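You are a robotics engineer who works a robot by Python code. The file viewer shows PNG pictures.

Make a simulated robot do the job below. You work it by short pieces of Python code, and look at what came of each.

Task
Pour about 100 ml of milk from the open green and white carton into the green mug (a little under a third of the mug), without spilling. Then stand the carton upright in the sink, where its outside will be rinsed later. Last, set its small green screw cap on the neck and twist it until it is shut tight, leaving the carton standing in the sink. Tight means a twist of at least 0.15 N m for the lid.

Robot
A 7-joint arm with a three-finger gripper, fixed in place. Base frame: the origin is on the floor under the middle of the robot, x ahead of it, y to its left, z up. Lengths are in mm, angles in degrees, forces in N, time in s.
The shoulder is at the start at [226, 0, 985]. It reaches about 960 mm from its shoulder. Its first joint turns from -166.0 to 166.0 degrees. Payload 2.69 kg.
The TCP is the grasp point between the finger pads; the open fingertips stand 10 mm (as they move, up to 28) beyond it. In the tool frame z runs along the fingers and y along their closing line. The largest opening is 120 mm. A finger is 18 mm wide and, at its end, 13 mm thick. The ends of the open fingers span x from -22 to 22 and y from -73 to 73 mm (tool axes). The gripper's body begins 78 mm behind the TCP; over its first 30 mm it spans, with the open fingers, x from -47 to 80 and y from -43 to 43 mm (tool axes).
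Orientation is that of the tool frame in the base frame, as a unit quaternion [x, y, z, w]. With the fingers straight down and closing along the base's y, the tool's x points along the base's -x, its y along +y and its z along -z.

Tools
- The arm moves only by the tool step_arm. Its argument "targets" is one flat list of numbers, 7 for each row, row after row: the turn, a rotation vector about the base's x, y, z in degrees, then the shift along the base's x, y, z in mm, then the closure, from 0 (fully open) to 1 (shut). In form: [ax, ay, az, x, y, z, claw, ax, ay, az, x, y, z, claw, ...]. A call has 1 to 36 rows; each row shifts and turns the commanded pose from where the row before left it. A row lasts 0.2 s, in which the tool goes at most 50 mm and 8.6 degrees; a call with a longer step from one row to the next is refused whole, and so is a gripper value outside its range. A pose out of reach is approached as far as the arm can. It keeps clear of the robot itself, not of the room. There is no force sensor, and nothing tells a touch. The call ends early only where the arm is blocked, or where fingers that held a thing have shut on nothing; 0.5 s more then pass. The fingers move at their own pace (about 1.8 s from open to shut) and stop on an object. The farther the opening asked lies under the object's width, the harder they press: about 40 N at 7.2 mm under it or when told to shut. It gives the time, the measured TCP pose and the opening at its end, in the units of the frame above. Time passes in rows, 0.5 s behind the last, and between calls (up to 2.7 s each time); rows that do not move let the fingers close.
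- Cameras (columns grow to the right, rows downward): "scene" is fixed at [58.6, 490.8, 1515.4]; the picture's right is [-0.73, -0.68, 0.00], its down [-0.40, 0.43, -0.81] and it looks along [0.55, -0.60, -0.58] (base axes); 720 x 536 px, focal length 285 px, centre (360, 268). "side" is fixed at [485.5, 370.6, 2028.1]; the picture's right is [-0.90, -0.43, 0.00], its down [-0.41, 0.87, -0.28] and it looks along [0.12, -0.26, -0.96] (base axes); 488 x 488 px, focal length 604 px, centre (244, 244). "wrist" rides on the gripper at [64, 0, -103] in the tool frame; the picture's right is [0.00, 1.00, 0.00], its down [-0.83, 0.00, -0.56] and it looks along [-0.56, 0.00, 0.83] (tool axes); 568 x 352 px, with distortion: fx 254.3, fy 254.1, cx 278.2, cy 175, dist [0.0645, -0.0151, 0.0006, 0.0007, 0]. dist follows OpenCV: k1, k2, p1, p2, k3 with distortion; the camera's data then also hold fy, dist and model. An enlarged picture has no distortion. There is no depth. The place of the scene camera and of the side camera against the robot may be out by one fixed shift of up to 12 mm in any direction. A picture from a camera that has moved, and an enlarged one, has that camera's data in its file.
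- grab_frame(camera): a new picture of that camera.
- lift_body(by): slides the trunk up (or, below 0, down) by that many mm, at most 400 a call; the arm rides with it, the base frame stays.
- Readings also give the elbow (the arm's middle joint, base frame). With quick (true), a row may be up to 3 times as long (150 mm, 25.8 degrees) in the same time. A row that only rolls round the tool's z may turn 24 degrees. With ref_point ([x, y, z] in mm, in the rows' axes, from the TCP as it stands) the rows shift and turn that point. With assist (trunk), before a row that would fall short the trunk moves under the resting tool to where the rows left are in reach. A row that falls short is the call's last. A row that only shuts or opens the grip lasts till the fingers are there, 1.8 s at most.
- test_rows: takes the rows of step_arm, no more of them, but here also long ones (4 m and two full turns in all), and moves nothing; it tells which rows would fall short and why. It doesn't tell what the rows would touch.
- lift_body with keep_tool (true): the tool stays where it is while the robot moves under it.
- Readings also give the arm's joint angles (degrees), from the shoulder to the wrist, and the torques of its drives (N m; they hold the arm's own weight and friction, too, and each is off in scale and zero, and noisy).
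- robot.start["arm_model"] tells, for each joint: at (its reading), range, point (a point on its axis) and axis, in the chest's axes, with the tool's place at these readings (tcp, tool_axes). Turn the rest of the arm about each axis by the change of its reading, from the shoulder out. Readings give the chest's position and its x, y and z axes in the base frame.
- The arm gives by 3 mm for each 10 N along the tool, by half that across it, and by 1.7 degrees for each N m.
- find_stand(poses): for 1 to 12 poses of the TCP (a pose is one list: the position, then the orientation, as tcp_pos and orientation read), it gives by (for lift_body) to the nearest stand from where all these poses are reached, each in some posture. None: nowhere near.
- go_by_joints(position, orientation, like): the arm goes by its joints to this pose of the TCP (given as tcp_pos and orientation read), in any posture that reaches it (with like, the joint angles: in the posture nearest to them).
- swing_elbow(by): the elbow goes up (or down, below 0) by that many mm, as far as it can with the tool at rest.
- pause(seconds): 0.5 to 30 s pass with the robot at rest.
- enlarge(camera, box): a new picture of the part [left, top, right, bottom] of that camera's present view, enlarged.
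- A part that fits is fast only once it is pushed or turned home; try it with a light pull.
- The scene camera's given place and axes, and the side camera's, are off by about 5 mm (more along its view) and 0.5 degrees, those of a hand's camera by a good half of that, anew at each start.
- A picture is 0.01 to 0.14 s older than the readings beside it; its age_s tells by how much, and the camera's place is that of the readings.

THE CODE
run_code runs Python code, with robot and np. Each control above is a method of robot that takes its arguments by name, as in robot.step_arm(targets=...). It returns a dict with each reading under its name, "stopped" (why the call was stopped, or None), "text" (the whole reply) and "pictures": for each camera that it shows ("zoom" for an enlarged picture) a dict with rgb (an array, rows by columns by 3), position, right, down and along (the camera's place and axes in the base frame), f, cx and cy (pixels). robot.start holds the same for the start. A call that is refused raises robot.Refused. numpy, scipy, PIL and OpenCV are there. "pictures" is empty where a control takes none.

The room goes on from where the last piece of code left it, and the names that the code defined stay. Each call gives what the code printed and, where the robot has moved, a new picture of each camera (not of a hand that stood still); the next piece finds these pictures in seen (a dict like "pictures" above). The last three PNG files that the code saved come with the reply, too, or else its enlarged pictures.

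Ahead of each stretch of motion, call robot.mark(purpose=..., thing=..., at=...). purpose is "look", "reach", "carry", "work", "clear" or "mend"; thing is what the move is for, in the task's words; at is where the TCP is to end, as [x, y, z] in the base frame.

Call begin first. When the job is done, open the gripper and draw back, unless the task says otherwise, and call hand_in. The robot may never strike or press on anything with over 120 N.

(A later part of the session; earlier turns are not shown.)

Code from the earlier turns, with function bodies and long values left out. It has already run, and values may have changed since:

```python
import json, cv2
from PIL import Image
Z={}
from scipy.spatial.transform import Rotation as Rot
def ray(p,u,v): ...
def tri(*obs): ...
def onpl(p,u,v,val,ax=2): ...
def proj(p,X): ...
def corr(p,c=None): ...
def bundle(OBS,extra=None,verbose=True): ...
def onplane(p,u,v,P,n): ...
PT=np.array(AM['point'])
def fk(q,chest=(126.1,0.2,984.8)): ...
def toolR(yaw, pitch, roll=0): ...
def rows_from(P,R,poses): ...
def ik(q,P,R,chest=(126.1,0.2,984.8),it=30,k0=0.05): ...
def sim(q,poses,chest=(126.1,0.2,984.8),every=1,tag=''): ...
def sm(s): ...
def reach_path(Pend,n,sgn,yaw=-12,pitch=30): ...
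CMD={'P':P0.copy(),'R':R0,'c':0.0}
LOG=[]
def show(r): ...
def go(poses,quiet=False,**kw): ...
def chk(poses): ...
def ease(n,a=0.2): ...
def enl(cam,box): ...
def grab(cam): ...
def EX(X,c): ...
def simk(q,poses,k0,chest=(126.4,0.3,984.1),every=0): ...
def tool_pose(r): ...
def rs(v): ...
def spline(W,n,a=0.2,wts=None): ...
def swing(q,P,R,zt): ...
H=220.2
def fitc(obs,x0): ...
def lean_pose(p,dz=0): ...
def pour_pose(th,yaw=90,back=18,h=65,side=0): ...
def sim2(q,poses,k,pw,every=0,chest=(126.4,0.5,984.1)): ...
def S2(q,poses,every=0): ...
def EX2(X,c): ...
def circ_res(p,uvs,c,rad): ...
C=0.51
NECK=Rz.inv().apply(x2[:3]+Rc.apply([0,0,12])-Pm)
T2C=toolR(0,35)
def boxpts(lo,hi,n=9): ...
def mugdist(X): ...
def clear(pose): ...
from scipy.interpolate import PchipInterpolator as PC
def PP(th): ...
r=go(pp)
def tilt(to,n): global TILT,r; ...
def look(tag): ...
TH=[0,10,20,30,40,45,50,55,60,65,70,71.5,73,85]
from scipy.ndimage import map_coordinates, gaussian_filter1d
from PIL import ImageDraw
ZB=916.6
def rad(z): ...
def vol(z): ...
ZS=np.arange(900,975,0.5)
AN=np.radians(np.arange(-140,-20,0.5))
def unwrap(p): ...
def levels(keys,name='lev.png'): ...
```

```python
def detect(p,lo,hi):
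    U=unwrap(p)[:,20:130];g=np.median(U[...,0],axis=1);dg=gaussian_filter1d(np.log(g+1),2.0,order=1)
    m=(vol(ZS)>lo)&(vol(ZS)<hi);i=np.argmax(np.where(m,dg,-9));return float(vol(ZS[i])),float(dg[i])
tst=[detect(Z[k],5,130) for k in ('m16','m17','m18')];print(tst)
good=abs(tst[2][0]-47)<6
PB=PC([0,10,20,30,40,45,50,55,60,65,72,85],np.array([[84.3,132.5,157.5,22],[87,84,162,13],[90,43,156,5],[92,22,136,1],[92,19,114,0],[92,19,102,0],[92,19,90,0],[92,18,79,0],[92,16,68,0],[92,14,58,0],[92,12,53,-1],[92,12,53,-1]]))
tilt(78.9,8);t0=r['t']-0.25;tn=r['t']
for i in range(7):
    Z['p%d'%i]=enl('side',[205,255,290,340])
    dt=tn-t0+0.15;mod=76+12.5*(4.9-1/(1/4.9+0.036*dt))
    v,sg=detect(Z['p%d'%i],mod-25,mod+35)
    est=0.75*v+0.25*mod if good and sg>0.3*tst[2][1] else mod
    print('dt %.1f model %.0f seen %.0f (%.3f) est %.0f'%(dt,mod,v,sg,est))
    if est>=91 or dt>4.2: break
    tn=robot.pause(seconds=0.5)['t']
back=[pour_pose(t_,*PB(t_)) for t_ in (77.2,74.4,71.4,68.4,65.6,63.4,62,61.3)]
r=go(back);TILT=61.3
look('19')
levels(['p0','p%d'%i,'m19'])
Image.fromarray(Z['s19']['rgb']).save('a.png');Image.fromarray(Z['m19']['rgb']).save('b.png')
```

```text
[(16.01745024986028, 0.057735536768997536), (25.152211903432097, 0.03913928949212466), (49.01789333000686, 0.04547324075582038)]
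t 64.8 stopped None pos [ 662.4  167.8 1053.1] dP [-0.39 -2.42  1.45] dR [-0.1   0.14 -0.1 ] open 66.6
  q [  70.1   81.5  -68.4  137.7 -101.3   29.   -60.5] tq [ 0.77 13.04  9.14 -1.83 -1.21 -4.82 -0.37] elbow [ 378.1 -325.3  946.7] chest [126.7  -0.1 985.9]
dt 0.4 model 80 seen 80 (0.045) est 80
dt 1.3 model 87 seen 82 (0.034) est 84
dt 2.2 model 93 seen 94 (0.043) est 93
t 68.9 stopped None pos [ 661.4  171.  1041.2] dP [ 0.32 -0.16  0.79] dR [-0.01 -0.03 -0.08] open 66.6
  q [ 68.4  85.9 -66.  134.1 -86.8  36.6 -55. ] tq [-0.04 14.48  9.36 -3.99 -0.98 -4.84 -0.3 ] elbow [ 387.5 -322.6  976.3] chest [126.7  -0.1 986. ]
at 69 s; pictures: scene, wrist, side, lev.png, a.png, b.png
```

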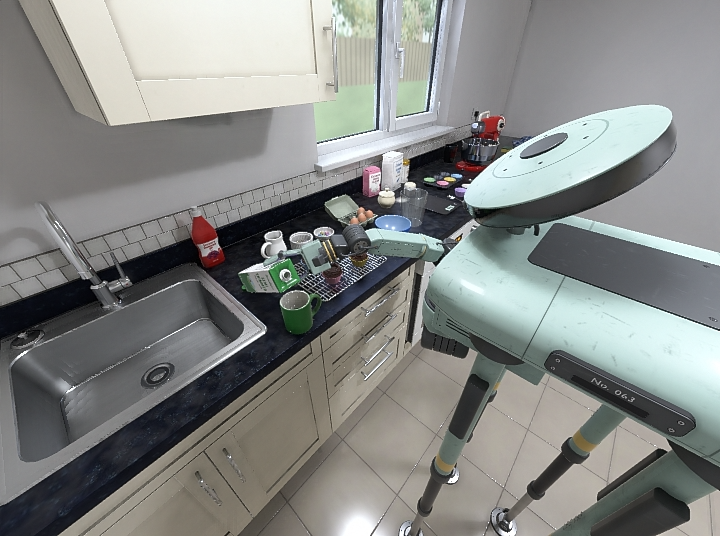

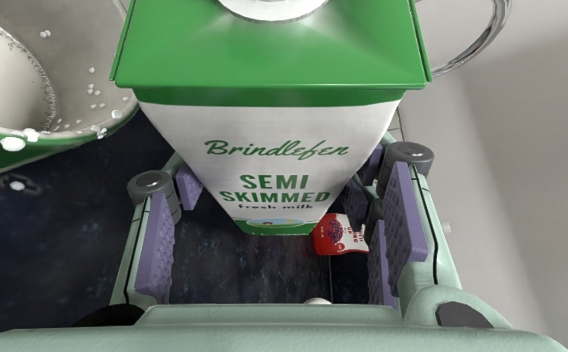

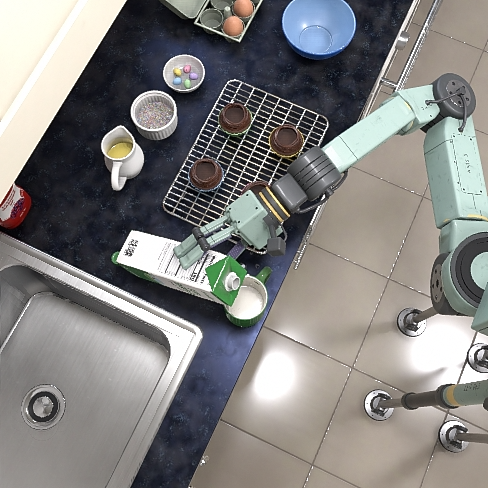

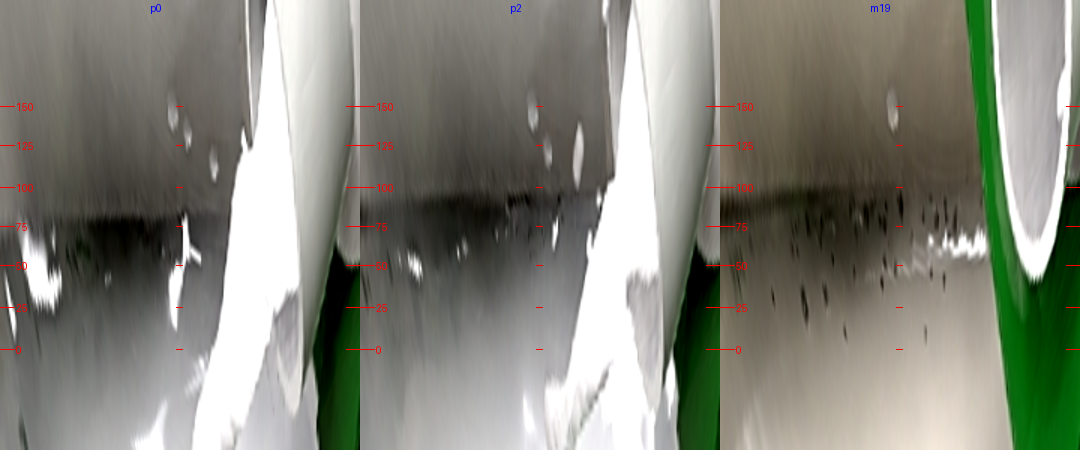

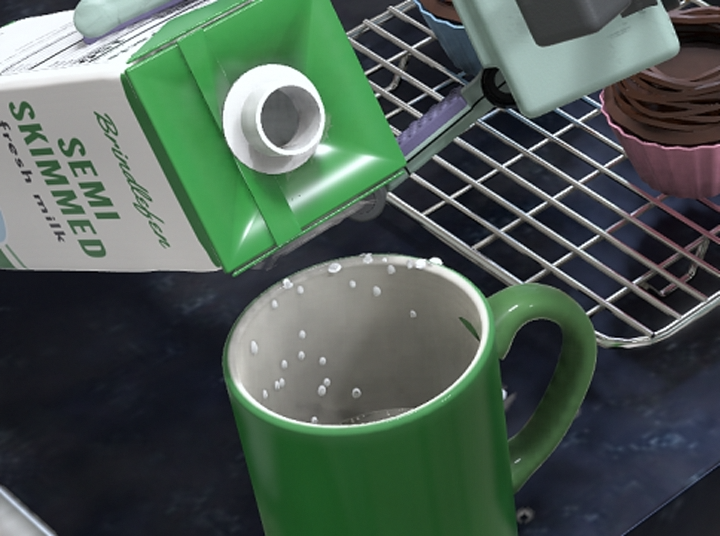

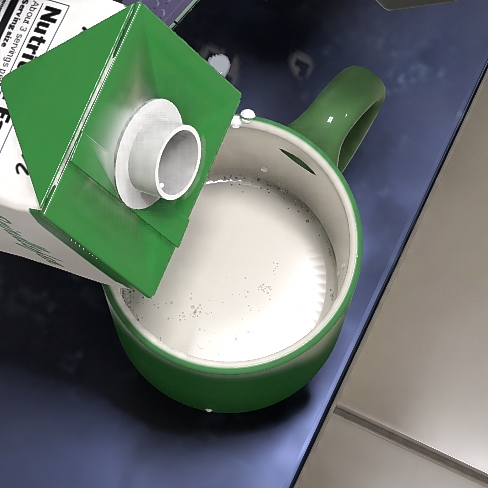

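```python
def wallz(p,u,v):
    o,d=ray(corr(p),u,v);z=940
    for _ in range(4):
        oc=o[:2]-[572.2,189.3];a=d[:2]@d[:2];b=oc@d[:2];c=oc@oc-rad(z)**2;t=(-b+np.sqrt(b*b-a*c))/a;z=o[2]+t*d[2]
    return round(z,1),round(vol(z))
Z['w19']=grab('wrist')
print('side',detect(Z['m19'],50,150))
print('wrist',[wallz(Z['w19'],*uv) for uv in [(57,105),(31,51),(1,27)]])
print('scene',[wallz(Z['s19'],*uv) for uv in [(380,411),(350,421),(405,407)]])
Z['w19z']=enl('wrist',[0,0,240,149])
Z['mug19']=enl('side',[185,230,305,350])
```

```text
side (97.25037586841835, 0.030823327032214964)
wrist [(np.float64(946.5), 110), (np.float64(946.1), 109), (np.float64(944.3), 102)]
scene [(np.float64(942.0), 93), (np.float64(941.0), 90), (np.float64(942.9), 97)]
at 69 s; pictures: 121_zoom.png, 122_zoom.png
```

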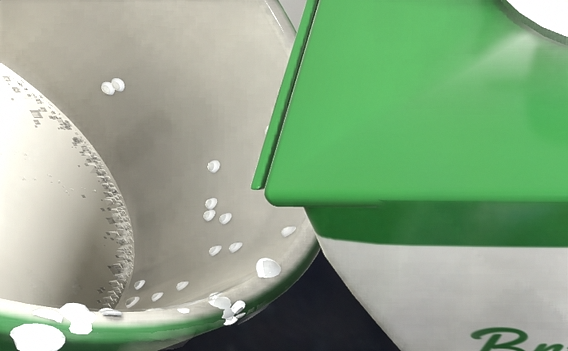

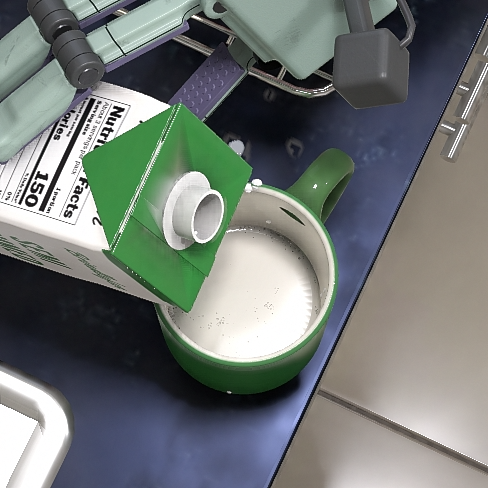

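```python
Z['k1']=enl('scene',[215,285,285,350]);Z['k2']=enl('side',[130,295,215,380])
for xy in [(725,445),(725,430),(730,455),(760,400)]:
    print(xy,robot.find_stand(poses=[[xy[0],xy[1],1010,0,1,0,0],[xy[0],xy[1],985,0,1,0,0]])['text'])
im=Z['s9']['rgb'].copy();Pm,Rm=tool_pose(LOG[8]);print(Pm)
for X in [(-47,-43,-78),(-47,-43,-108),(-47,-30,-78),(-47,-30,-108),(-38,-43,-78),(38,-43,-78),(0,-40,26)]:
    u,v=proj(corr(Z['s9']),Pm+Rm.apply(X))[0];cv2.circle(im,(int(u),int(v)),2,(255,0,0),-1)
Image.fromarray(im[20:320,330:600]).resize((720,800)).save('lev.png')
Image.fromarray(Z['k1']['rgb']).save('a.png');Image.fromarray(Z['k2']['rgb']).save('b.png')
```

```text
(725, 445) by: None
(725, 430) by: None
(730, 455) by: None
(760, 400) by: None
[ 714.1  175.8 1084.3]
at 69 s; pictures: scene, wrist, side, lev.png, a.png, b.png
```

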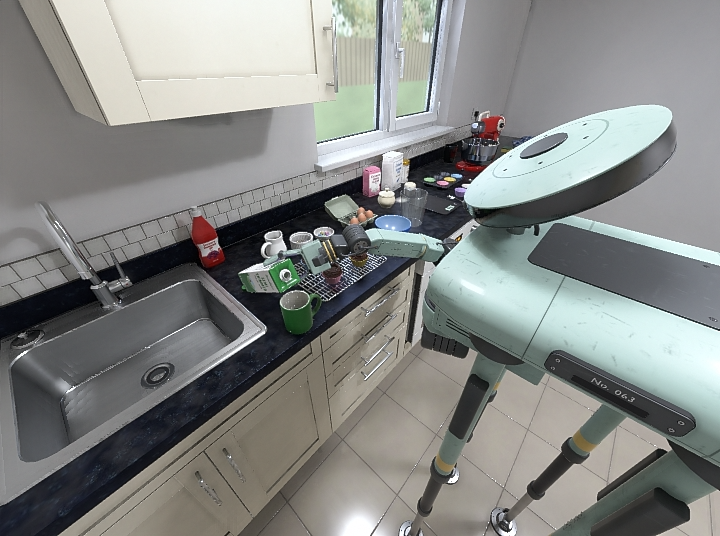

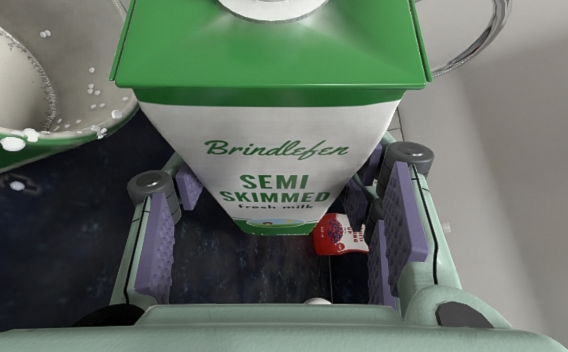

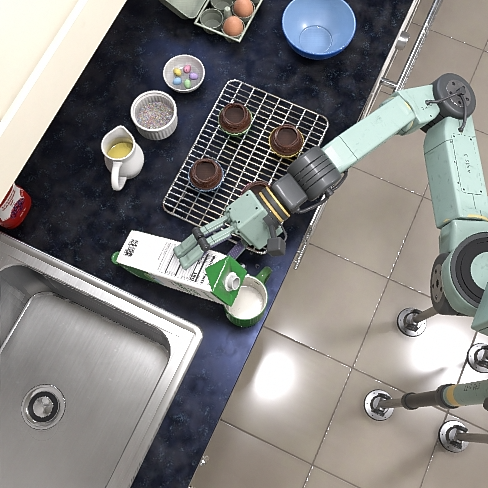

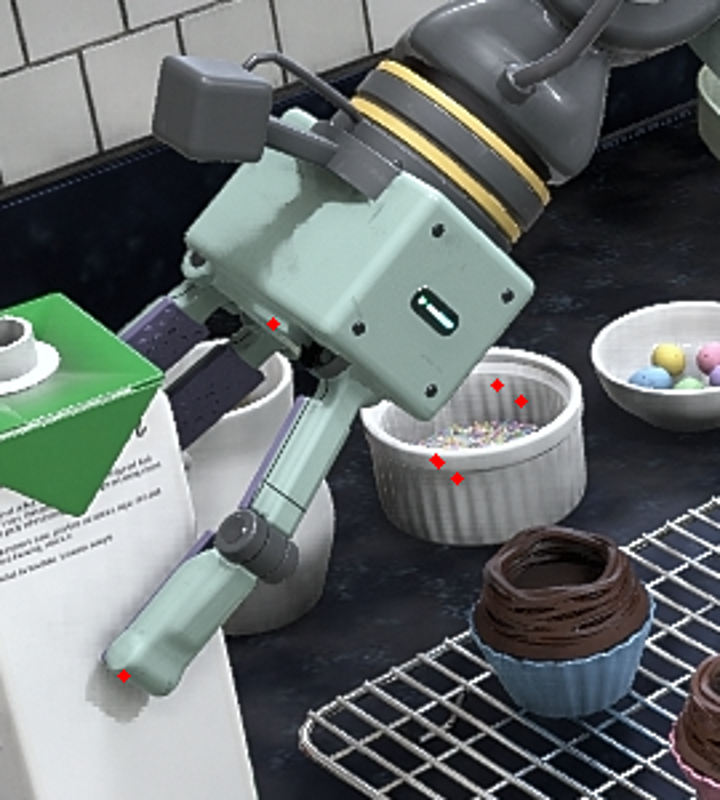

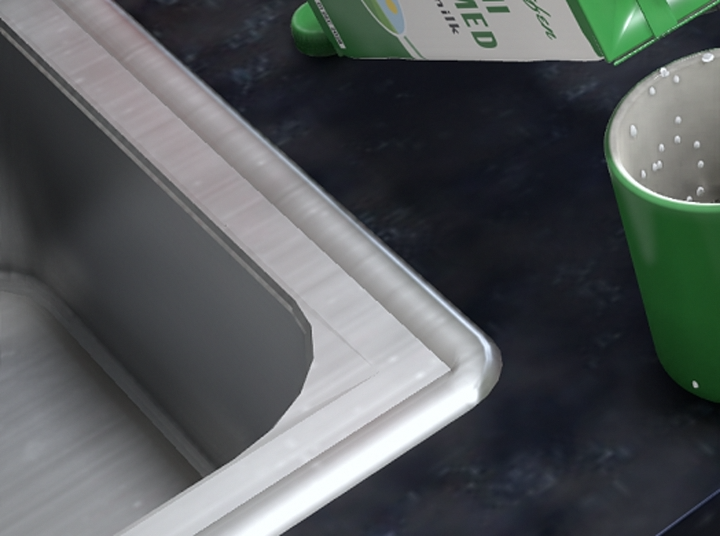

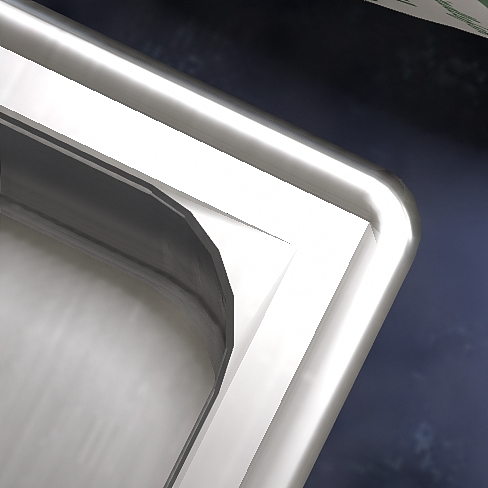

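```python
print('ledge corner',tri((corr(Z['k1']),450,370),(corr(Z['k2']),368,221)),tri((corr(Z['k1']),376,374),(corr(Z['k2']),293,245)))
zl=tri((corr(Z['k1']),450,370),(corr(Z['k2']),368,221))[0][2]
print('inner edge',[onpl(corr(Z['k2']),*uv,zl-1) for uv in [(0,121),(150,192),(215,255),(229,345),(166,487)]])
print('inner edge',[onpl(corr(Z['k1']),*uv,zl-1) for uv in [(0,22),(290,312),(313,362),(270,428),(120,534)]])
print('floor edge',[onpl(corr(Z['k2']),*uv,735) for uv in [(0,215),(150,295),(210,360)]],[onpl(corr(Z['k1']),*uv,735) for uv in [(40,305),(195,470)]])
def RV(psi): return Rot.from_euler('z',psi,degrees=True)*Rot.from_quat([0,1,0,0])
for xy in [(720,350),(720,370),(720,390),(720,410),(720,430)]:
    print(xy,[robot.find_stand(poses=[[xy[0],xy[1],990]+[float(v) for v in RV(ps).as_quat()]])['text'] for ps in (0,120,240)])
base=[(pour_pose(30,*PB(30))[0],toolR(92,35,-30),C),([720,250,1110],toolR(90,35),C)]
for xy in [(720,390),(720,410),(720,430),(725,445),(725,460),(725,480)]:
    print(xy,round(np.linalg.norm([xy[0]-226.7,xy[1],1225-985])),robot.test_rows(targets=rows_from(CMD['P'],CMD['R'],base+[([xy[0],xy[1],990],toolR(90,90),C)]))['text'])
print(np.linalg.norm(PT[3]-PT[1]),np.linalg.norm(PT[5]-PT[3]))
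```

```text
ledge corner (array([636.05, 274.16, 908.9 ]), array([0.04, 0.04])) (array([654.64, 291.42, 907.25]), array([0.1, 0.1]))
inner edge [array([758.89, 296.56, 907.9 ]), array([704.06, 296.04, 907.9 ]), array([675.71, 305.01, 907.9 ]), array([658.45, 328.49, 907.9 ]), array([655.98, 376.41, 907.9 ])]
inner edge [array([935.87, 295.21, 907.9 ]), array([702.06, 296.93, 907.9 ]), array([674.85, 303.42, 907.9 ]), array([658.82, 327.97, 907.9 ]), array([653.96, 381.88, 907.9 ])]
floor edge [array([784.23, 315.79, 735.  ]), array([719.96, 317.96, 735.  ]), array([688.92, 329.49, 735.  ])] [array([971.92, 316.11, 735.  ]), array([831.23, 314.63, 735.  ])]
(720, 350) ['by: 0.0', 'by: 0.0', 'by: 0.0']
(720, 370) ['by: 0.0', 'by: 0.0', 'by: 0.0']
(720, 390) ['by: 0.0', 'by: 0.0', 'by: 0.0']
(720, 410) ['by: 0.0', 'by: 0.0', 'by: 0.0']
(720, 430) ['by: None', 'by: None', 'by: None']
(720, 390) 673 every row is in reach
(720, 410) 685 every row is in reach
(720, 430) 697 every row is in reach
(725, 445) 710 every row is in reach
(725, 460) 719 every row is in reach
(725, 480) 732 would fall short: row 3 (row 3: the arm is stretched; short by 8.0 mm and 2.0 degrees; the last pose is in reach with the trunk moved by 50.0 mm; with assist the robot looks for a place from which the rows are in reach)
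361.7599342105203 361.7509364189677
at 69 s; pictures: scene, wrist, side
```

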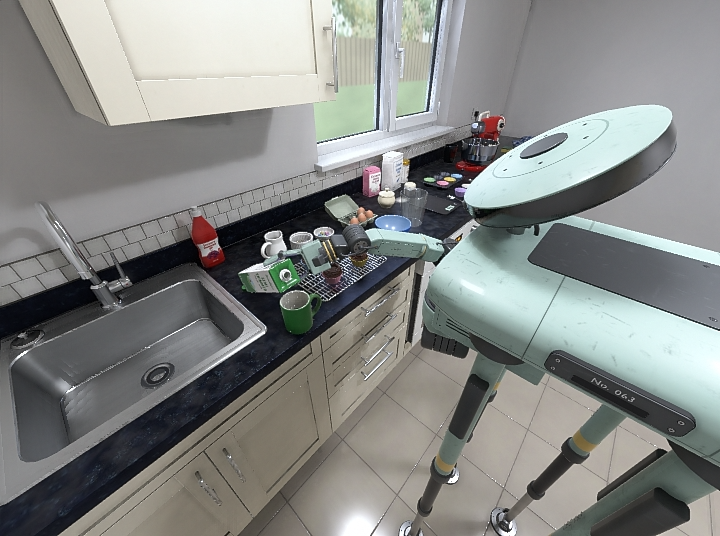

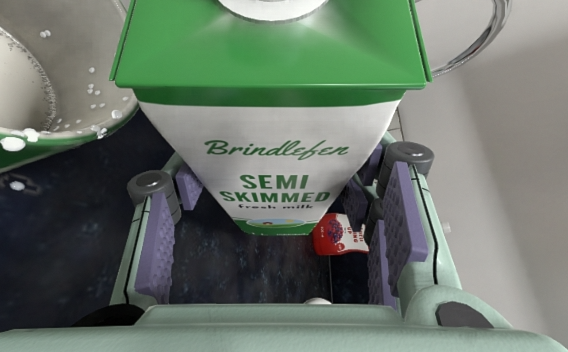

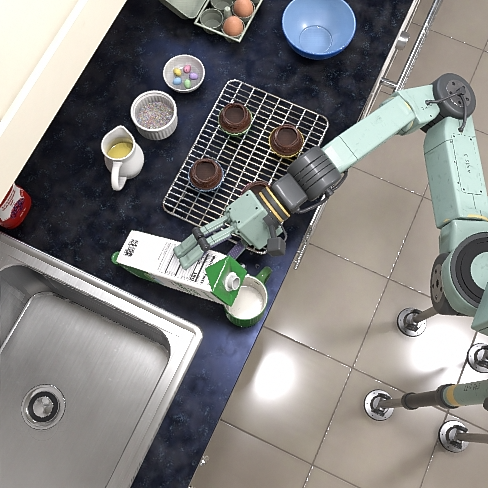

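```python
YS=96;SPOT=np.array([728,436,735.])
Rs=Rot.from_euler('z',YS,degrees=True)
PS=SPOT+[0,0,H+12.2]-Rs.apply(NECK);print(PS)
def wp(th):
    P,_,_=pour_pose(th,*PB(th));return [*P,PB(th)[0],th]
W=[wp(61.3),wp(50),wp(40),[655,180,1090,92,26],[690,215,1102,93,10],[718,300,1104,95,1.5],[728,385,1088,96,0],[PS[0],PS[1]-2,1040,96,0],[PS[0],PS[1],980,96,0],[PS[0],PS[1],PS[2]+18,96,0]]
ps=[(w_[:3],toolR(w_[3],35,-w_[4]),C) for w_ in spline(W,30,a=0.2,wts=[1,1,1,3,3.5])]
for p_ in ps:
    Rc=p_[1]*T2C.inv();print(np.round(p_[0]),tuple(float(v) for v in clear(p_)),'bottom',np.round(p_[0]+Rc.apply(NECK+[0,0,-232.4])))
q=S2(np.array(r['joint angles']),ps+[(PS,toolR(96,35),C)],every=3)
chk(ps+[(PS,toolR(96,35),C)])
for nm,uv in [('pink',(211,243)),('yellow',(267,131)),('green',(167,86))]: print(nm,onpl(corr(Z['g_si']),*uv,978))
```

```text
[730.37 414.9  889.93]
[ 661.  171. 1041.] (20.8, 13.0, 26.0) bottom [795. 197. 965.]
[ 661.  171. 1043.] (22.7, 12.0, 24.0) bottom [793. 197. 963.]
[ 660.  171. 1045.] (25.5, 11.9, 22.0) bottom [788. 197. 959.]
[ 659.  171. 1049.] (28.8, 13.7, 18.0) bottom [781. 197. 954.]
[ 656.  171. 1054.] (30.9, 14.1, 16.0) bottom [769. 196. 950.]
[ 651.  171. 1062.] (31.6, 14.7, 15.0) bottom [753. 195. 946.]
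[ 648.  172. 1073.] (33.5, 20.7, 18.0) bottom [738. 196. 947.]
[ 651.  176. 1084.] (37.6, 34.7, 24.0) bottom [727. 200. 949.]
[ 658.  183. 1093.] (42.5, 47.8, 29.0) bottom [720. 206. 951.]
[ 669.  192. 1098.] (48.2, 58.8, 32.0) bottom [716. 215. 951.]
[ 681.  204. 1101.] (54.6, 69.4, 34.0) bottom [715. 227. 950.]
[ 693.  219. 1102.] (61.4, 80.8, 36.0) bottom [716. 242. 949.]
[ 702.  238. 1103.] (70.2, 93.7, 37.0) bottom [717. 261. 949.]
[ 709.  260. 1103.] (81.9, 108.4, 38.0) bottom [718. 282. 949.]
[ 715.  284. 1104.] (96.8, 120.4, 39.0) bottom [719. 306. 949.]
[ 719.  309. 1104.] (114.5, 125.7, 40.0) bottom [721. 331. 949.]
[ 723.  335. 1104.] (134.0, 132.8, 40.0) bottom [722. 356. 949.]
[ 726.  359. 1100.] (153.6, 139.7, 37.0) bottom [724. 380. 945.]
[ 728.  380. 1091.] (171.8, 144.0, 28.0) bottom [725. 401. 936.]
[ 729.  397. 1075.] (186.6, 143.2, 12.0) bottom [727. 418. 920.]
[ 730.  409. 1053.] (197.0, 136.3, -10.0) bottom [728. 430. 898.]
[ 731.  415. 1029.] (202.3, 125.7, -34.0) bottom [728. 436. 874.]
[ 731.  416. 1005.] (203.2, 115.2, -58.0) bottom [728. 437. 850.]
[730. 415. 981.] (202.3, 107.9, -83.0) bottom [728. 436. 826.]
[730. 414. 958.] (201.8, 105.9, -105.0) bottom [728. 435. 803.]
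[730. 414. 940.] (201.8, 105.9, -123.0) bottom [728. 435. 785.]
[730. 415. 926.] (201.9, 106.0, -137.0) bottom [728. 436. 771.]
[730. 415. 916.] (202.1, 106.2, -147.0) bottom [728. 436. 761.]
[730. 415. 910.] (202.2, 106.2, -153.0) bottom [728. 436. 755.]
[730. 415. 908.] (202.2, 106.3, -155.0) bottom [728. 436. 753.]
0 [ 661.  171. 1041.] q [ 68.  86. -65. 134. -86.  37. -55.] err 0 el [ 390. -322.  974.] wr [ 550.  -26. 1107.] clear 138
3 [ 659.  171. 1049.] q [ 66.  88. -63. 131. -79.  43. -52.] err 0 el [ 400. -317.  987.] wr [ 559.  -25. 1131.] clear 144
6 [ 648.  172. 1073.] q [ 63.  92. -58. 124. -65.  53. -45.] err 0 el [ 418. -304. 1018.] wr [ 576.  -23. 1182.] clear 155
9 [ 669.  192. 1098.] q [ 53.  97. -57. 109. -54.  63. -39.] err 0 el [ 462. -266. 1049.] wr [ 635.   -2. 1227.] clear 156
12 [ 702.  238. 1103.] q [ 41. 100. -61.  95. -50.  69. -36.] err 0 el [ 511. -209. 1062.] wr [ 700.   45. 1237.] clear 153
15 [ 719.  309. 1104.] q [ 29. 101. -64.  85. -51.  70. -33.] err 0 el [ 547. -143. 1071.] wr [ 734.  117. 1239.] clear 152
18 [ 728.  380. 1091.] q [ 19. 101. -66.  78. -54.  68. -32.] err 0 el [ 568.  -83. 1068.] wr [ 748.  189. 1226.] clear 146
21 [ 731.  415. 1029.] q [ 16.  96. -70.  80. -60.  63. -32.] err 0 el [ 578.  -67. 1033.] wr [ 751.  223. 1164.] clear 117
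24 [730. 414. 958.] q [ 18.  89. -73.  85. -64.  59. -34.] err 0 el [579. -79. 990.] wr [ 750.  223. 1093.] clear 81
27 [730. 415. 916.] q [ 19.  85. -75.  86. -67.  57. -35.] err 0 el [578. -83. 964.] wr [ 750.  223. 1051.] clear 56
30 [730. 415. 890.] q [ 19.  83. -76.  87. -69.  56. -36.] err 0 el [576. -84. 948.] wr [ 750.  223. 1025.] clear 39
min clear 39
rows 31 max turn 6.16 max shift 25.8
every row is in reach
pink [635.64  -0.59 978.  ]
yellow [ 635.75 -130.    978.  ]
green [ 745.28 -132.07  978.  ]
at 69 s; pictures: scene, wrist, side
```

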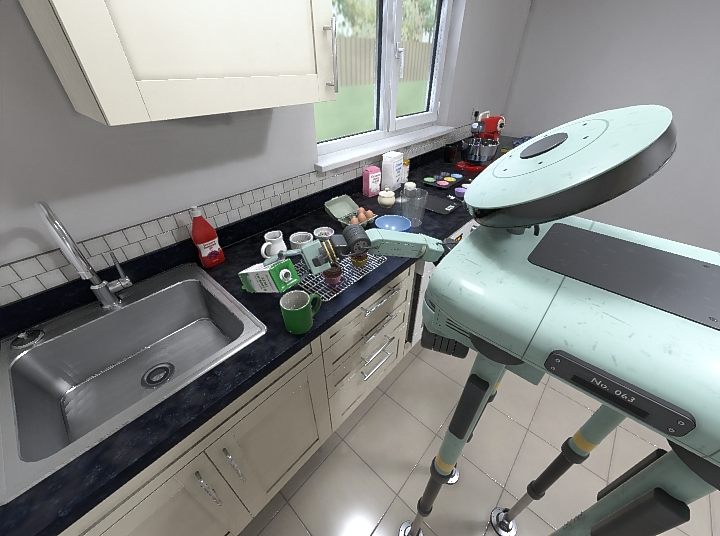

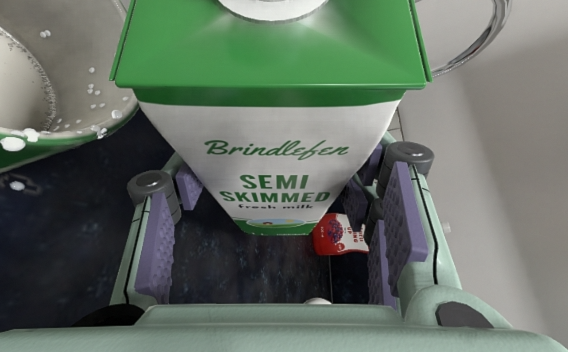

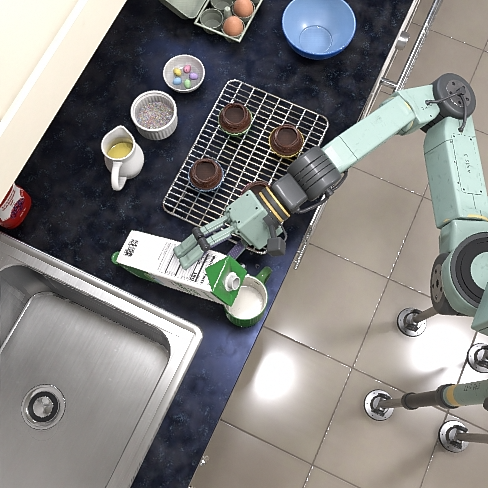

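```python
W=[wp(61.3),wp(50),wp(40),[655,180,1090,92,26],[690,215,1102,93,10],[718,300,1104,95,1.5],[728,382,1090,96,0],[PS[0],PS[1],1052,96,0]]
ps=[(w_[:3],toolR(w_[3],35,-w_[4]),C) for w_ in spline(W,25,a=0.25,wts=[1,1,1,3,3.5])]
print(min(min(clear(p_)[:2]) for p_ in ps))
pl=[(np.array([PS[0],PS[1],1052+(PS[2]+14-1052)*s]),toolR(96,35),C) for s in ease(11,.4)]
q=S2(np.array(r['joint angles']),ps);q=swing(q,*ps[-1][:2],1160);q=S2(q,pl,every=5)
robot.mark(purpose='carry',thing='milk carton',at=[float(v) for v in PS])
r=go(ps)
r=robot.swing_elbow(by=float(1165-r['elbow'][2]));show(r);LOG.append(r)
Z['s20']=enl('scene',[110,220,290,400]);Z['d20']=enl('side',[30,300,218,488])
```

```text
11.8
0 [ 730.  415. 1049.] q [ 19. 118. -94.  78. -22.  51. -51.] err 0 el [ 539.  -68. 1153.] wr [ 750.  223. 1184.] clear 210
5 [730. 415. 967.] q [ 20. 108. -93.  84. -34.  46. -48.] err 0 el [ 560.  -84. 1095.] wr [ 750.  223. 1102.] clear 167
10 [730. 415. 904.] q [ 20. 101. -93.  87. -42.  43. -48.] err 0 el [ 570.  -91. 1049.] wr [ 750.  223. 1039.] clear 130
min clear 130
t 74.8 stopped None pos [ 730.2  414.3 1052.1] dP [-0.17 -0.6   0.1 ] dR [-0.08 -0.14  0.05] open 66.6
  q [ 17.2 103.  -74.9  77.9 -50.   60.4 -35.8] tq [ 1.16 24.93 10.53 -2.88  1.85 -3.34 -0.01] elbow [ 569.   -72.6 1078.3] chest [126.8   1.3 986.2]
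t 75.9 stopped None pos [ 730.   414.4 1052.3] dP [-0.37 -0.5   0.3 ] dR [ 0.1  -0.17  0.13] open 66.6
  q [ 18.7 120.3 -96.   78.1 -18.3  50.4 -53.2] tq [ 0.56 23.44  9.21 -8.98  2.19 -2.33 -0.07] elbow [ 534.   -69.5 1165. ] chest [126.7   1.3 986.3]
at 76 s; pictures: scene, wrist, side, 156_zoom.png, 157_zoom.png
```

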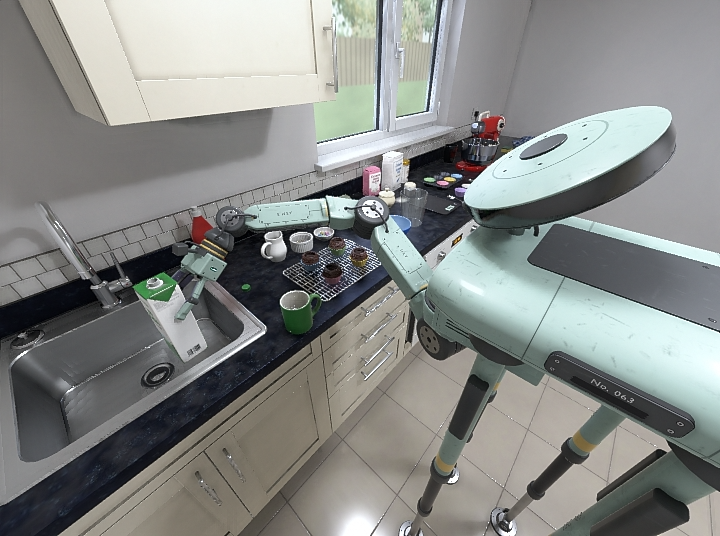

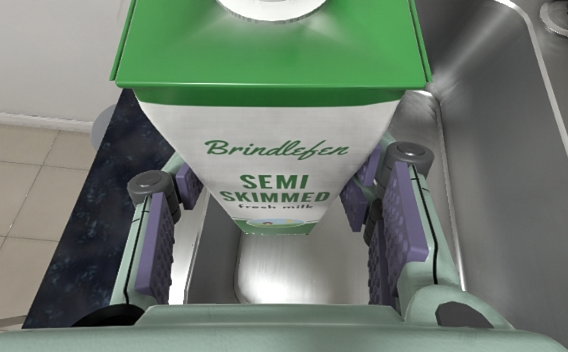

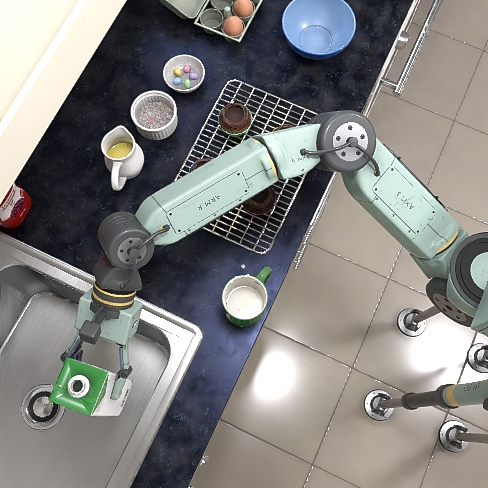

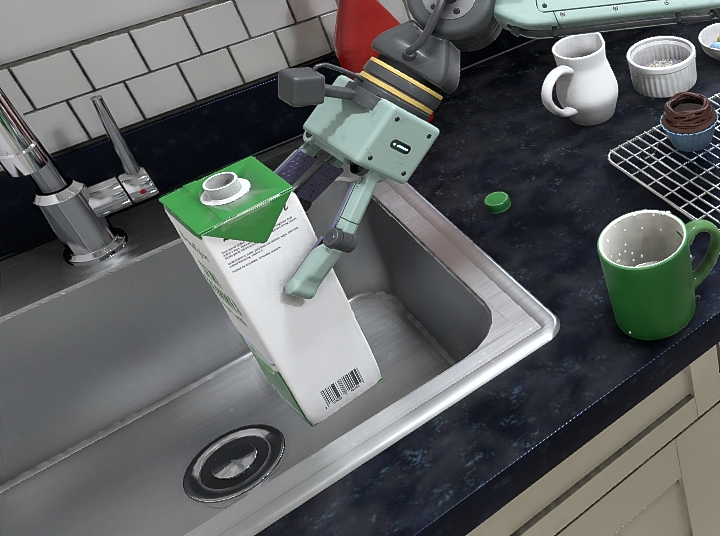

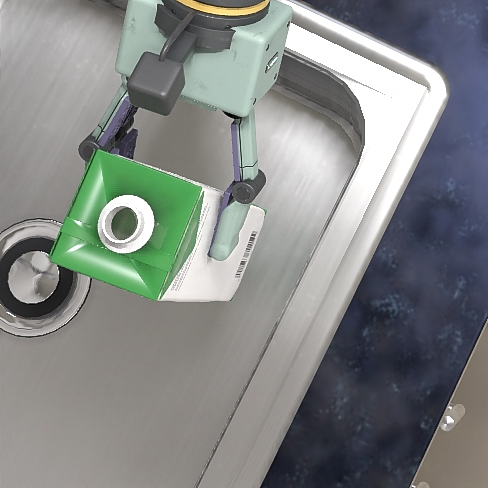

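```python
def zmove(z,n,a=.4,c=None,**kw):
    Pa=CMD['P'].copy();Pb=Pa.copy();Pb[2]=z
    return go([(Pa+(Pb-Pa)*s,CMD['R'],CMD['c'] if c is None else c) for s in ease(n,a)],**kw)
r=zmove(950,8)
if r['elbow'][2]>1075:
    r=zmove(PS[2]+10,6)
Z['s21']=enl('scene',[150,260,290,400]);Z['d21']=enl('side',[60,290,218,448])
```

```text
t 77.9 stopped None pos [731.  413.2 949.8] dP [ 0.63 -1.7  -0.2 ] dR [ 0.05  0.09 -0.02] open 66.6
  q [ 20.2 107.4 -94.1  84.7 -33.1  44.5 -50.1] tq [ 0.02 24.85 11.01 -6.03  2.13 -2.43 -0.11] elbow [ 561.1  -85.2 1090.5] chest [126.5   1.5 984.5]
t 79.3 stopped None pos [731.3 413.6 900. ] dP [ 0.93 -1.3   0.07] dR [-0.1   0.15  0.2 ] open 66.6
  q [ 20.3 103.4 -96.7  86.5 -35.7  41.1 -51.9] tq [ 0.41 24.92 11.07 -3.89  2.02 -2.64 -0.01] elbow [ 566.6  -88.3 1063.6] chest [126.5   1.5 984.4]
at 79 s; pictures: scene, wrist, side, 161_zoom.png, 162_zoom.png
```

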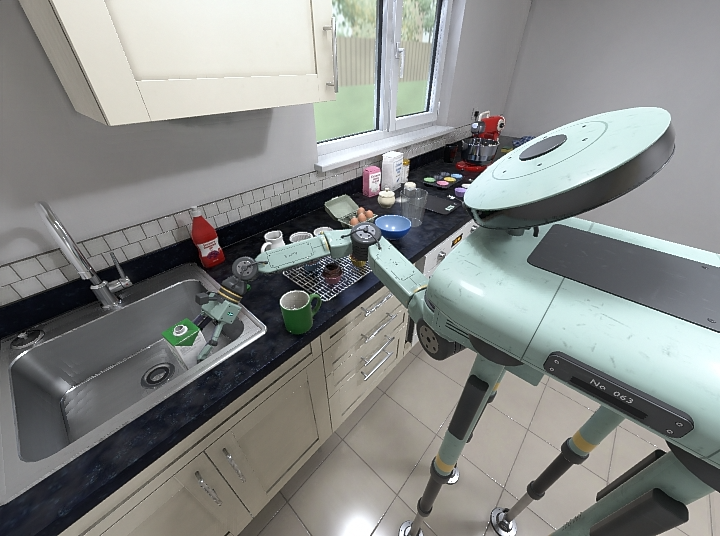

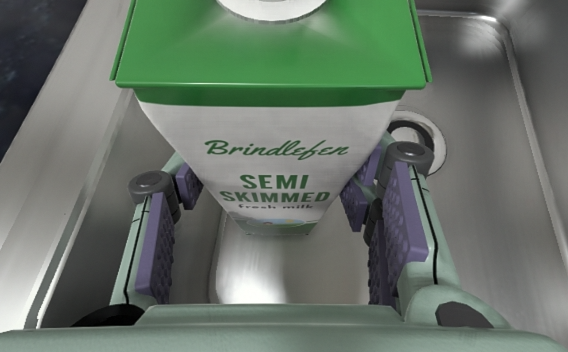

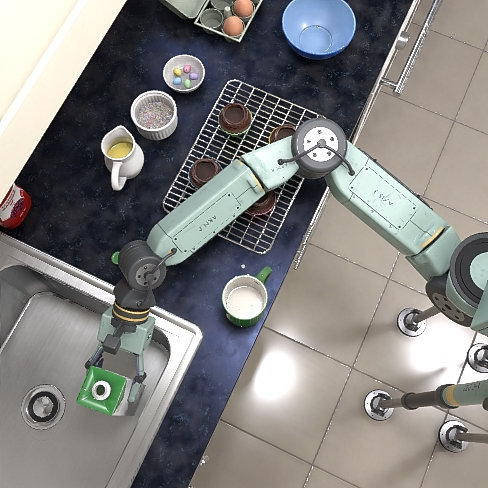

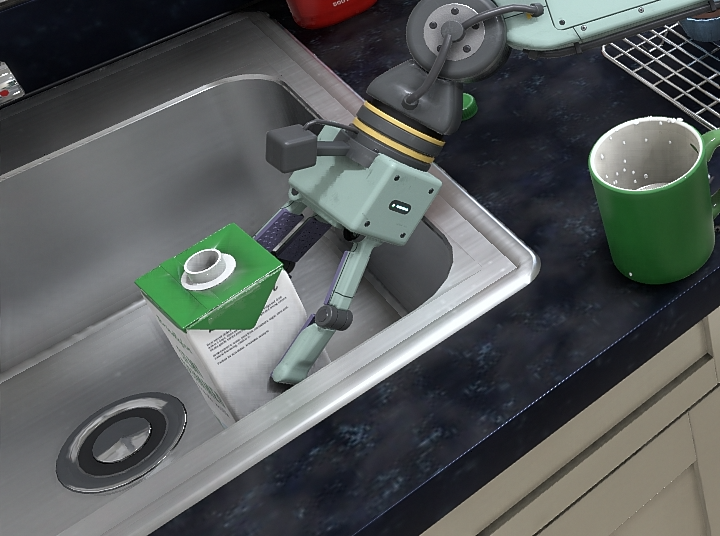

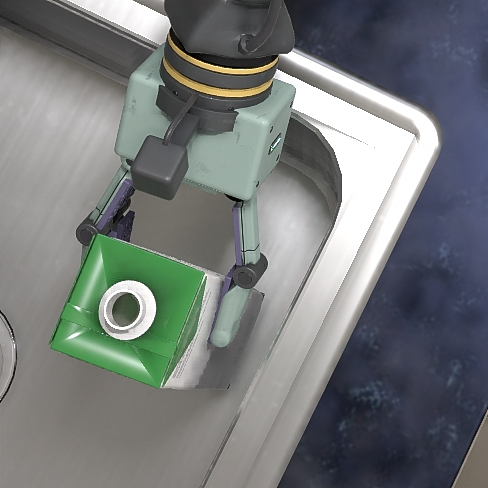

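```python
def load(r):
    p,R_,pts,axs=fk(np.array(r['joint angles']));lev=np.array([np.cross(p-pts[i],[0,0,1])@axs[i] for i in (4,5)])/1000
    return float(lev@np.array(r['joint torques'])[4:6]/(lev@lev))-10.0
print('load',load(r))
r=zmove(889,4);print('load',load(r))
while load(r)>2.5 and CMD['P'][2]>881:
    r=zmove(CMD['P'][2]-2.5,1);print('load',load(r))
Z['s22']=enl('scene',[150,260,290,400]);Z['d22']=enl('side',[60,290,218,448])
```

```text
load 11.37451521700541
t 80.2 stopped None pos [731.1 413.4 892.6] dP [ 0.73 -1.5   3.6 ] dR [0.15 0.27 0.17] open 66.6
  q [ 20.2 102.5 -97.1  86.6 -36.   40.7 -52.4] tq [ 0.72 23.49  9.03 -3.37  1.17 -2.07 -0.04] elbow [ 569.   -89.4 1058.2] chest [126.1   1.2 984.6]
load 5.129267768375369
t 80.6 stopped None pos [731.  413.5 892.6] dP [ 0.63 -1.4   6.1 ] dR [0.15 0.27 0.17] open 66.6
  q [ 20.2 102.4 -97.2  86.6 -36.1  40.6 -52.3] tq [ 0.73 19.6   6.78 -2.55  0.34 -0.85 -0.23] elbow [ 569.   -89.4 1058.2] chest [126.4  -1.1 983.7]
load -4.3692529930753565
at 81 s; pictures: scene, wrist, side, 166_zoom.png, 167_zoom.png
```

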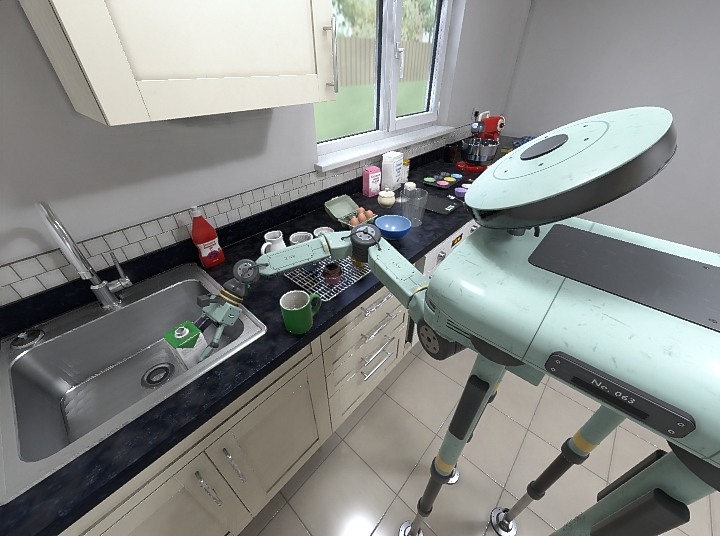

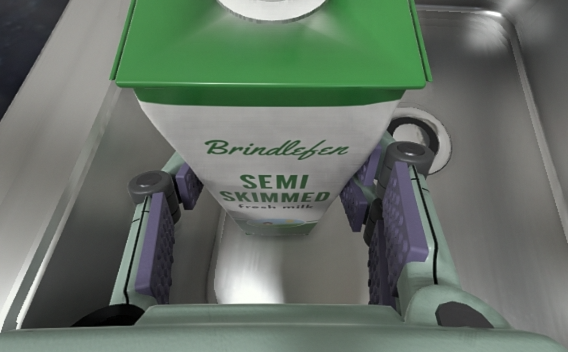

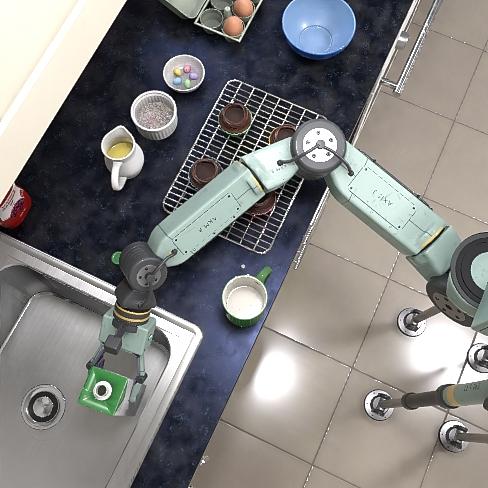

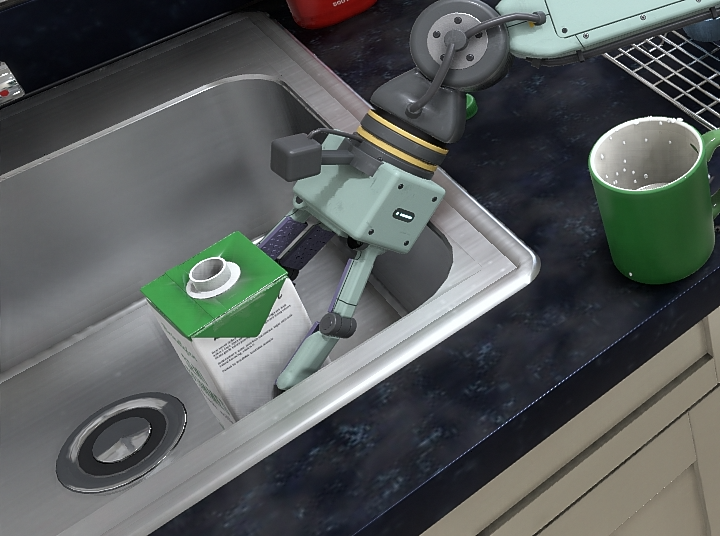

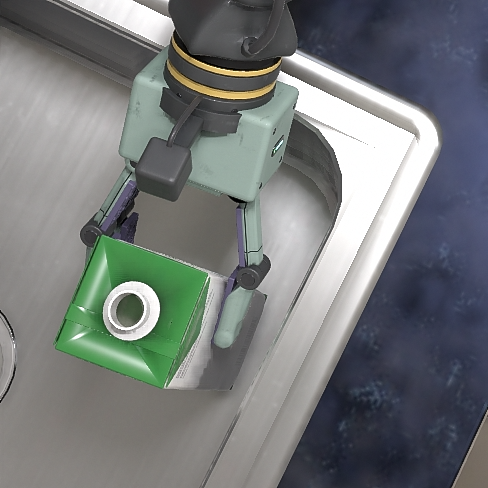

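```python
CAPXY=np.array([830.3,208.5])
Pa=CMD['P'].copy()
def to_cap(hd):
    W=[[Pa[0],Pa[1],891,96,35,.29],[734,380,932,96,35.5,.29],[740,340,975,99,41,.30],[775,270,1005,96+(hd-96)*.45,65,.43],[822,216,1000,hd-8,86.5,.56],[*CAPXY,985,hd,90,.58]]
    return [(w_[:3],toolR(w_[3],w_[4]),float(w_[5])) for w_ in spline(W,22,a=0.2,wts=[1,1,1,3,3,0])]
for hd in (170,190):
    pp=to_cap(hd);q=S2(np.array(r['joint angles']),pp,every=3)
    for hd2 in (215,):
        p3=[(np.array([*CAPXY,1000])*(1-s)+s*np.array([729,435,1010]),toolR(hd+(hd2-hd)*s,90),1) for s in ease(8)]
        sim2(q,p3,10,5,every=9,chest=(126.4,.5,1033))
chk(to_cap(180))
```

```text
0 [731. 413. 893.] q [ 20. 102. -97.  87. -37.  41. -51.] err 0 el [ 569.  -90. 1057.] wr [ 751.  221. 1028.] clear 119
3 [733. 386. 925.] q [ 24. 103. -92.  88. -38.  45. -50.] err 0 el [ 561. -111. 1064.] wr [ 753.  195. 1060.] clear 144
6 [740. 339. 976.] q [ 26. 107. -87.  83. -38.  59. -50.] err 0 el [ 550. -121. 1090.] wr [ 768.  164. 1131.] clear 166
9 [755. 301. 998.] q [ 19. 109. -85.  67. -42.  83. -60.] err 0 el [ 559.  -80. 1103.] wr [ 809.  168. 1185.] clear 173
12 [ 776.  268. 1005.] q [  9. 111. -87.  49. -51. 103. -81.] err 0 el [ 564.  -15. 1114.] wr [ 839.  194. 1220.] clear 179
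15 [ 802.  237. 1011.] q [   3.  113.  -91.   40.  -62.  110. -104.] err 0 el [ 559.   19. 1126.] wr [ 843.  211. 1241.] clear 188
18 [824. 214. 997.] q [   6.  114.  -92.   46.  -69.  106. -120.] err 0 el [ 558.    2. 1128.] wr [ 835.  211. 1232.] clear 189
21 [830. 208. 985.] q [   8.  113.  -90.   51.  -72.  104. -125.] err 0 el [ 560.  -12. 1123.] wr [ 830.  209. 1220.] clear 185
min clear 119
0 [ 825.  219. 1000.] q [   9.  110.  -90.   56.  -73.  101. -124.] err 0 el [ 566.  -20. 1157.] wr [ 825.  219. 1236.] clear 221
7 [ 729.  435. 1010.] q [ -19.  109.  -89.   42.  -78.  104. -153.] err 0 el [ 538.  143. 1149.] wr [ 729.  435. 1245.] clear 222
min clear 219
0 [731. 413. 893.] q [ 21. 102. -97.  87. -37.  41. -51.] err 0 el [ 569.  -90. 1057.] wr [ 751.  221. 1028.] clear 120
3 [734. 383. 928.] q [ 25. 103. -92.  88. -38.  45. -50.] err 0 el [ 560. -113. 1066.] wr [ 753.  192. 1064.] clear 145
6 [742. 332. 982.] q [ 26. 107. -87.  81. -38.  63. -51.] err 0 el [ 550. -118. 1094.] wr [ 774.  162. 1141.] clear 169
9 [ 757.  295. 1001.] q [ 16. 109. -85.  62. -42.  90. -67.] err 0 el [ 563.  -61. 1102.] wr [ 822.  175. 1192.] clear 171
12 [ 778.  266. 1006.] q [  3. 111. -89.  40. -53. 110. -95.] err 0 el [ 564.   18. 1112.] wr [ 851.  208. 1223.] clear 178
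15 [ 802.  237. 1012.] q [  -2.  113.  -93.   33.  -64.  115. -123.] err 0 el [ 557.   46. 1124.] wr [ 849.  223. 1242.] clear 187
18 [823. 215. 998.] q [   5.  114.  -92.   45.  -69.  107. -140.] err 0 el [ 558.    8. 1128.] wr [ 835.  216. 1233.] clear 189
21 [830. 208. 985.] q [   8.  113.  -90.   51.  -72.  104. -145.] err 0 el [ 561.  -12. 1122.] wr [ 830.  209. 1220.] clear 185
min clear 120
0 [ 825.  219. 1000.] q [   9.  110.  -90.   56.  -73.  101. -143.] err 0 el [ 566.  -20. 1156.] wr [ 825.  219. 1236.] clear 220
7 [ 729.  435. 1010.] q [ -19.  109.  -90.   42.  -77.  104. -153.] err 0 el [ 538.  143. 1150.] wr [ 729.  435. 1245.] clear 223
min clear 219
rows 22 max turn 8.28 max shift 25.8
every row is in reach
at 81 s; pictures: scene, wrist, side
```

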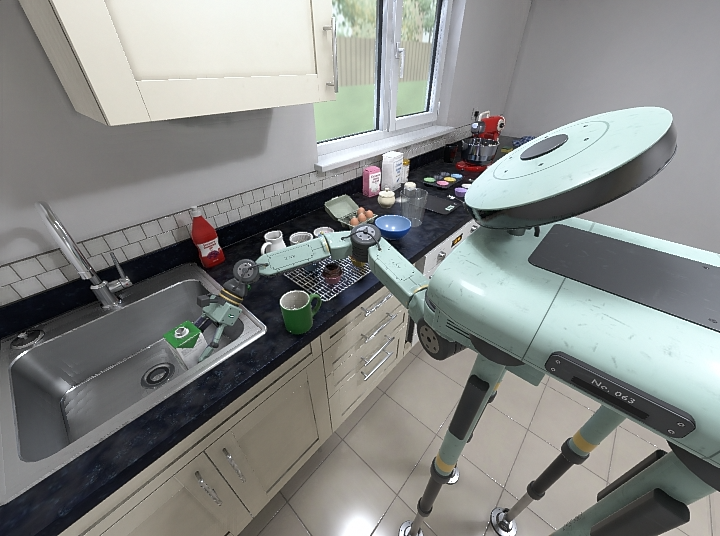

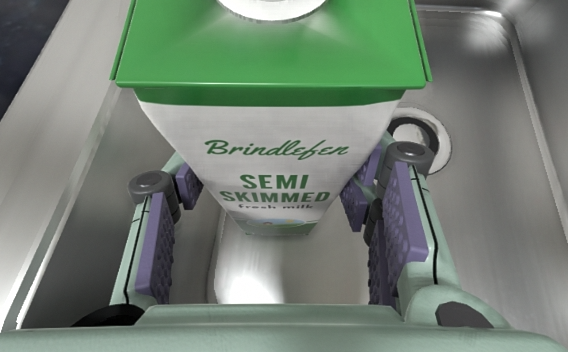

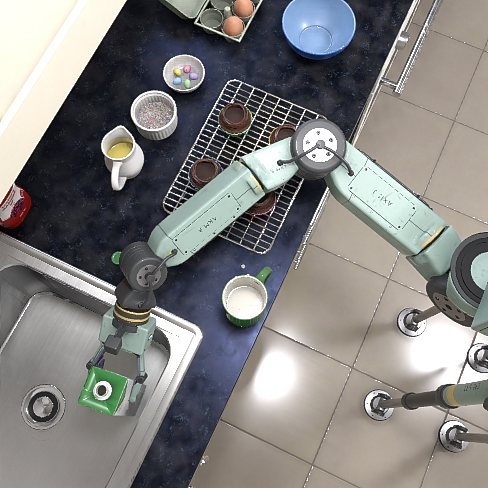

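```python
Pa=CMD['P'].copy();Ra=CMD['R'];Pa[2]=891;Pb=np.array([735,372,942.])
robot.mark(purpose='clear',thing='milk carton',at=[735,372,942])
r=go([(Pa,Ra,C),(Pa,Ra,.29)]+[(Pa+(Pb-Pa)*s,Ra,.29) for s in ease(5,.4)])
hd=165
W=[[*Pb,96,35,.29],[741,335,978,99,42,.30],[775,270,1000,96+(hd-96)*.45,65,.43],[822,216,996,hd-7,86.5,.56],[*CAPXY,980,hd,90,.58]]
pp=[(w_[:3],toolR(w_[3],w_[4]),float(w_[5])) for w_ in spline(W,16,a=0.22,wts=[1,1,1,4,4,0])]
chk(pp)
robot.mark(purpose='reach',thing='green screw cap',at=[830.3,208.5,940])
r=go(pp)
Z['w23']=enl('wrist',[170,80,390,216]);Z['s23']=enl('scene',[210,250,280,302]);Z['n23']=enl('scene',[155,310,225,362])
Z['dn23']=enl('side',[65,352,146,433])
```

```text
t 82.9 stopped None pos [734.9 369.3 943.7] dP [-0.1 -2.7  1.7] dR [0.26 0.24 0.06] open 84.5
  q [ 26.3 105.5 -92.2  88.2 -34.   46.3 -51.9] tq [-0.22 20.43  7.89 -3.72  1.04 -1.02 -0.12] elbow [ 551.2 -120.9 1079.7] chest [126.8  -0.9 983.4]
rows 16 max turn 8.56 max shift 24.6
every row is in reach
t 86.6 stopped None pos [829.6 208.1 980.9] dP [-0.7 -0.4  0.9] dR [0.26 0.2  0.18] open 50.1
  q [   8.4  115.8  -97.3   51.5  -65.   100.3 -121.4] tq [ 0.36 25.23  5.   -4.98  0.03  0.01 -0.07] elbow [ 554.7  -12.8 1137. ] chest [126.7  -0.9 983.8]
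at 87 s; pictures: scene, wrist, side, 175_zoom.png, 176_zoom.png, 177_zoom.png
```

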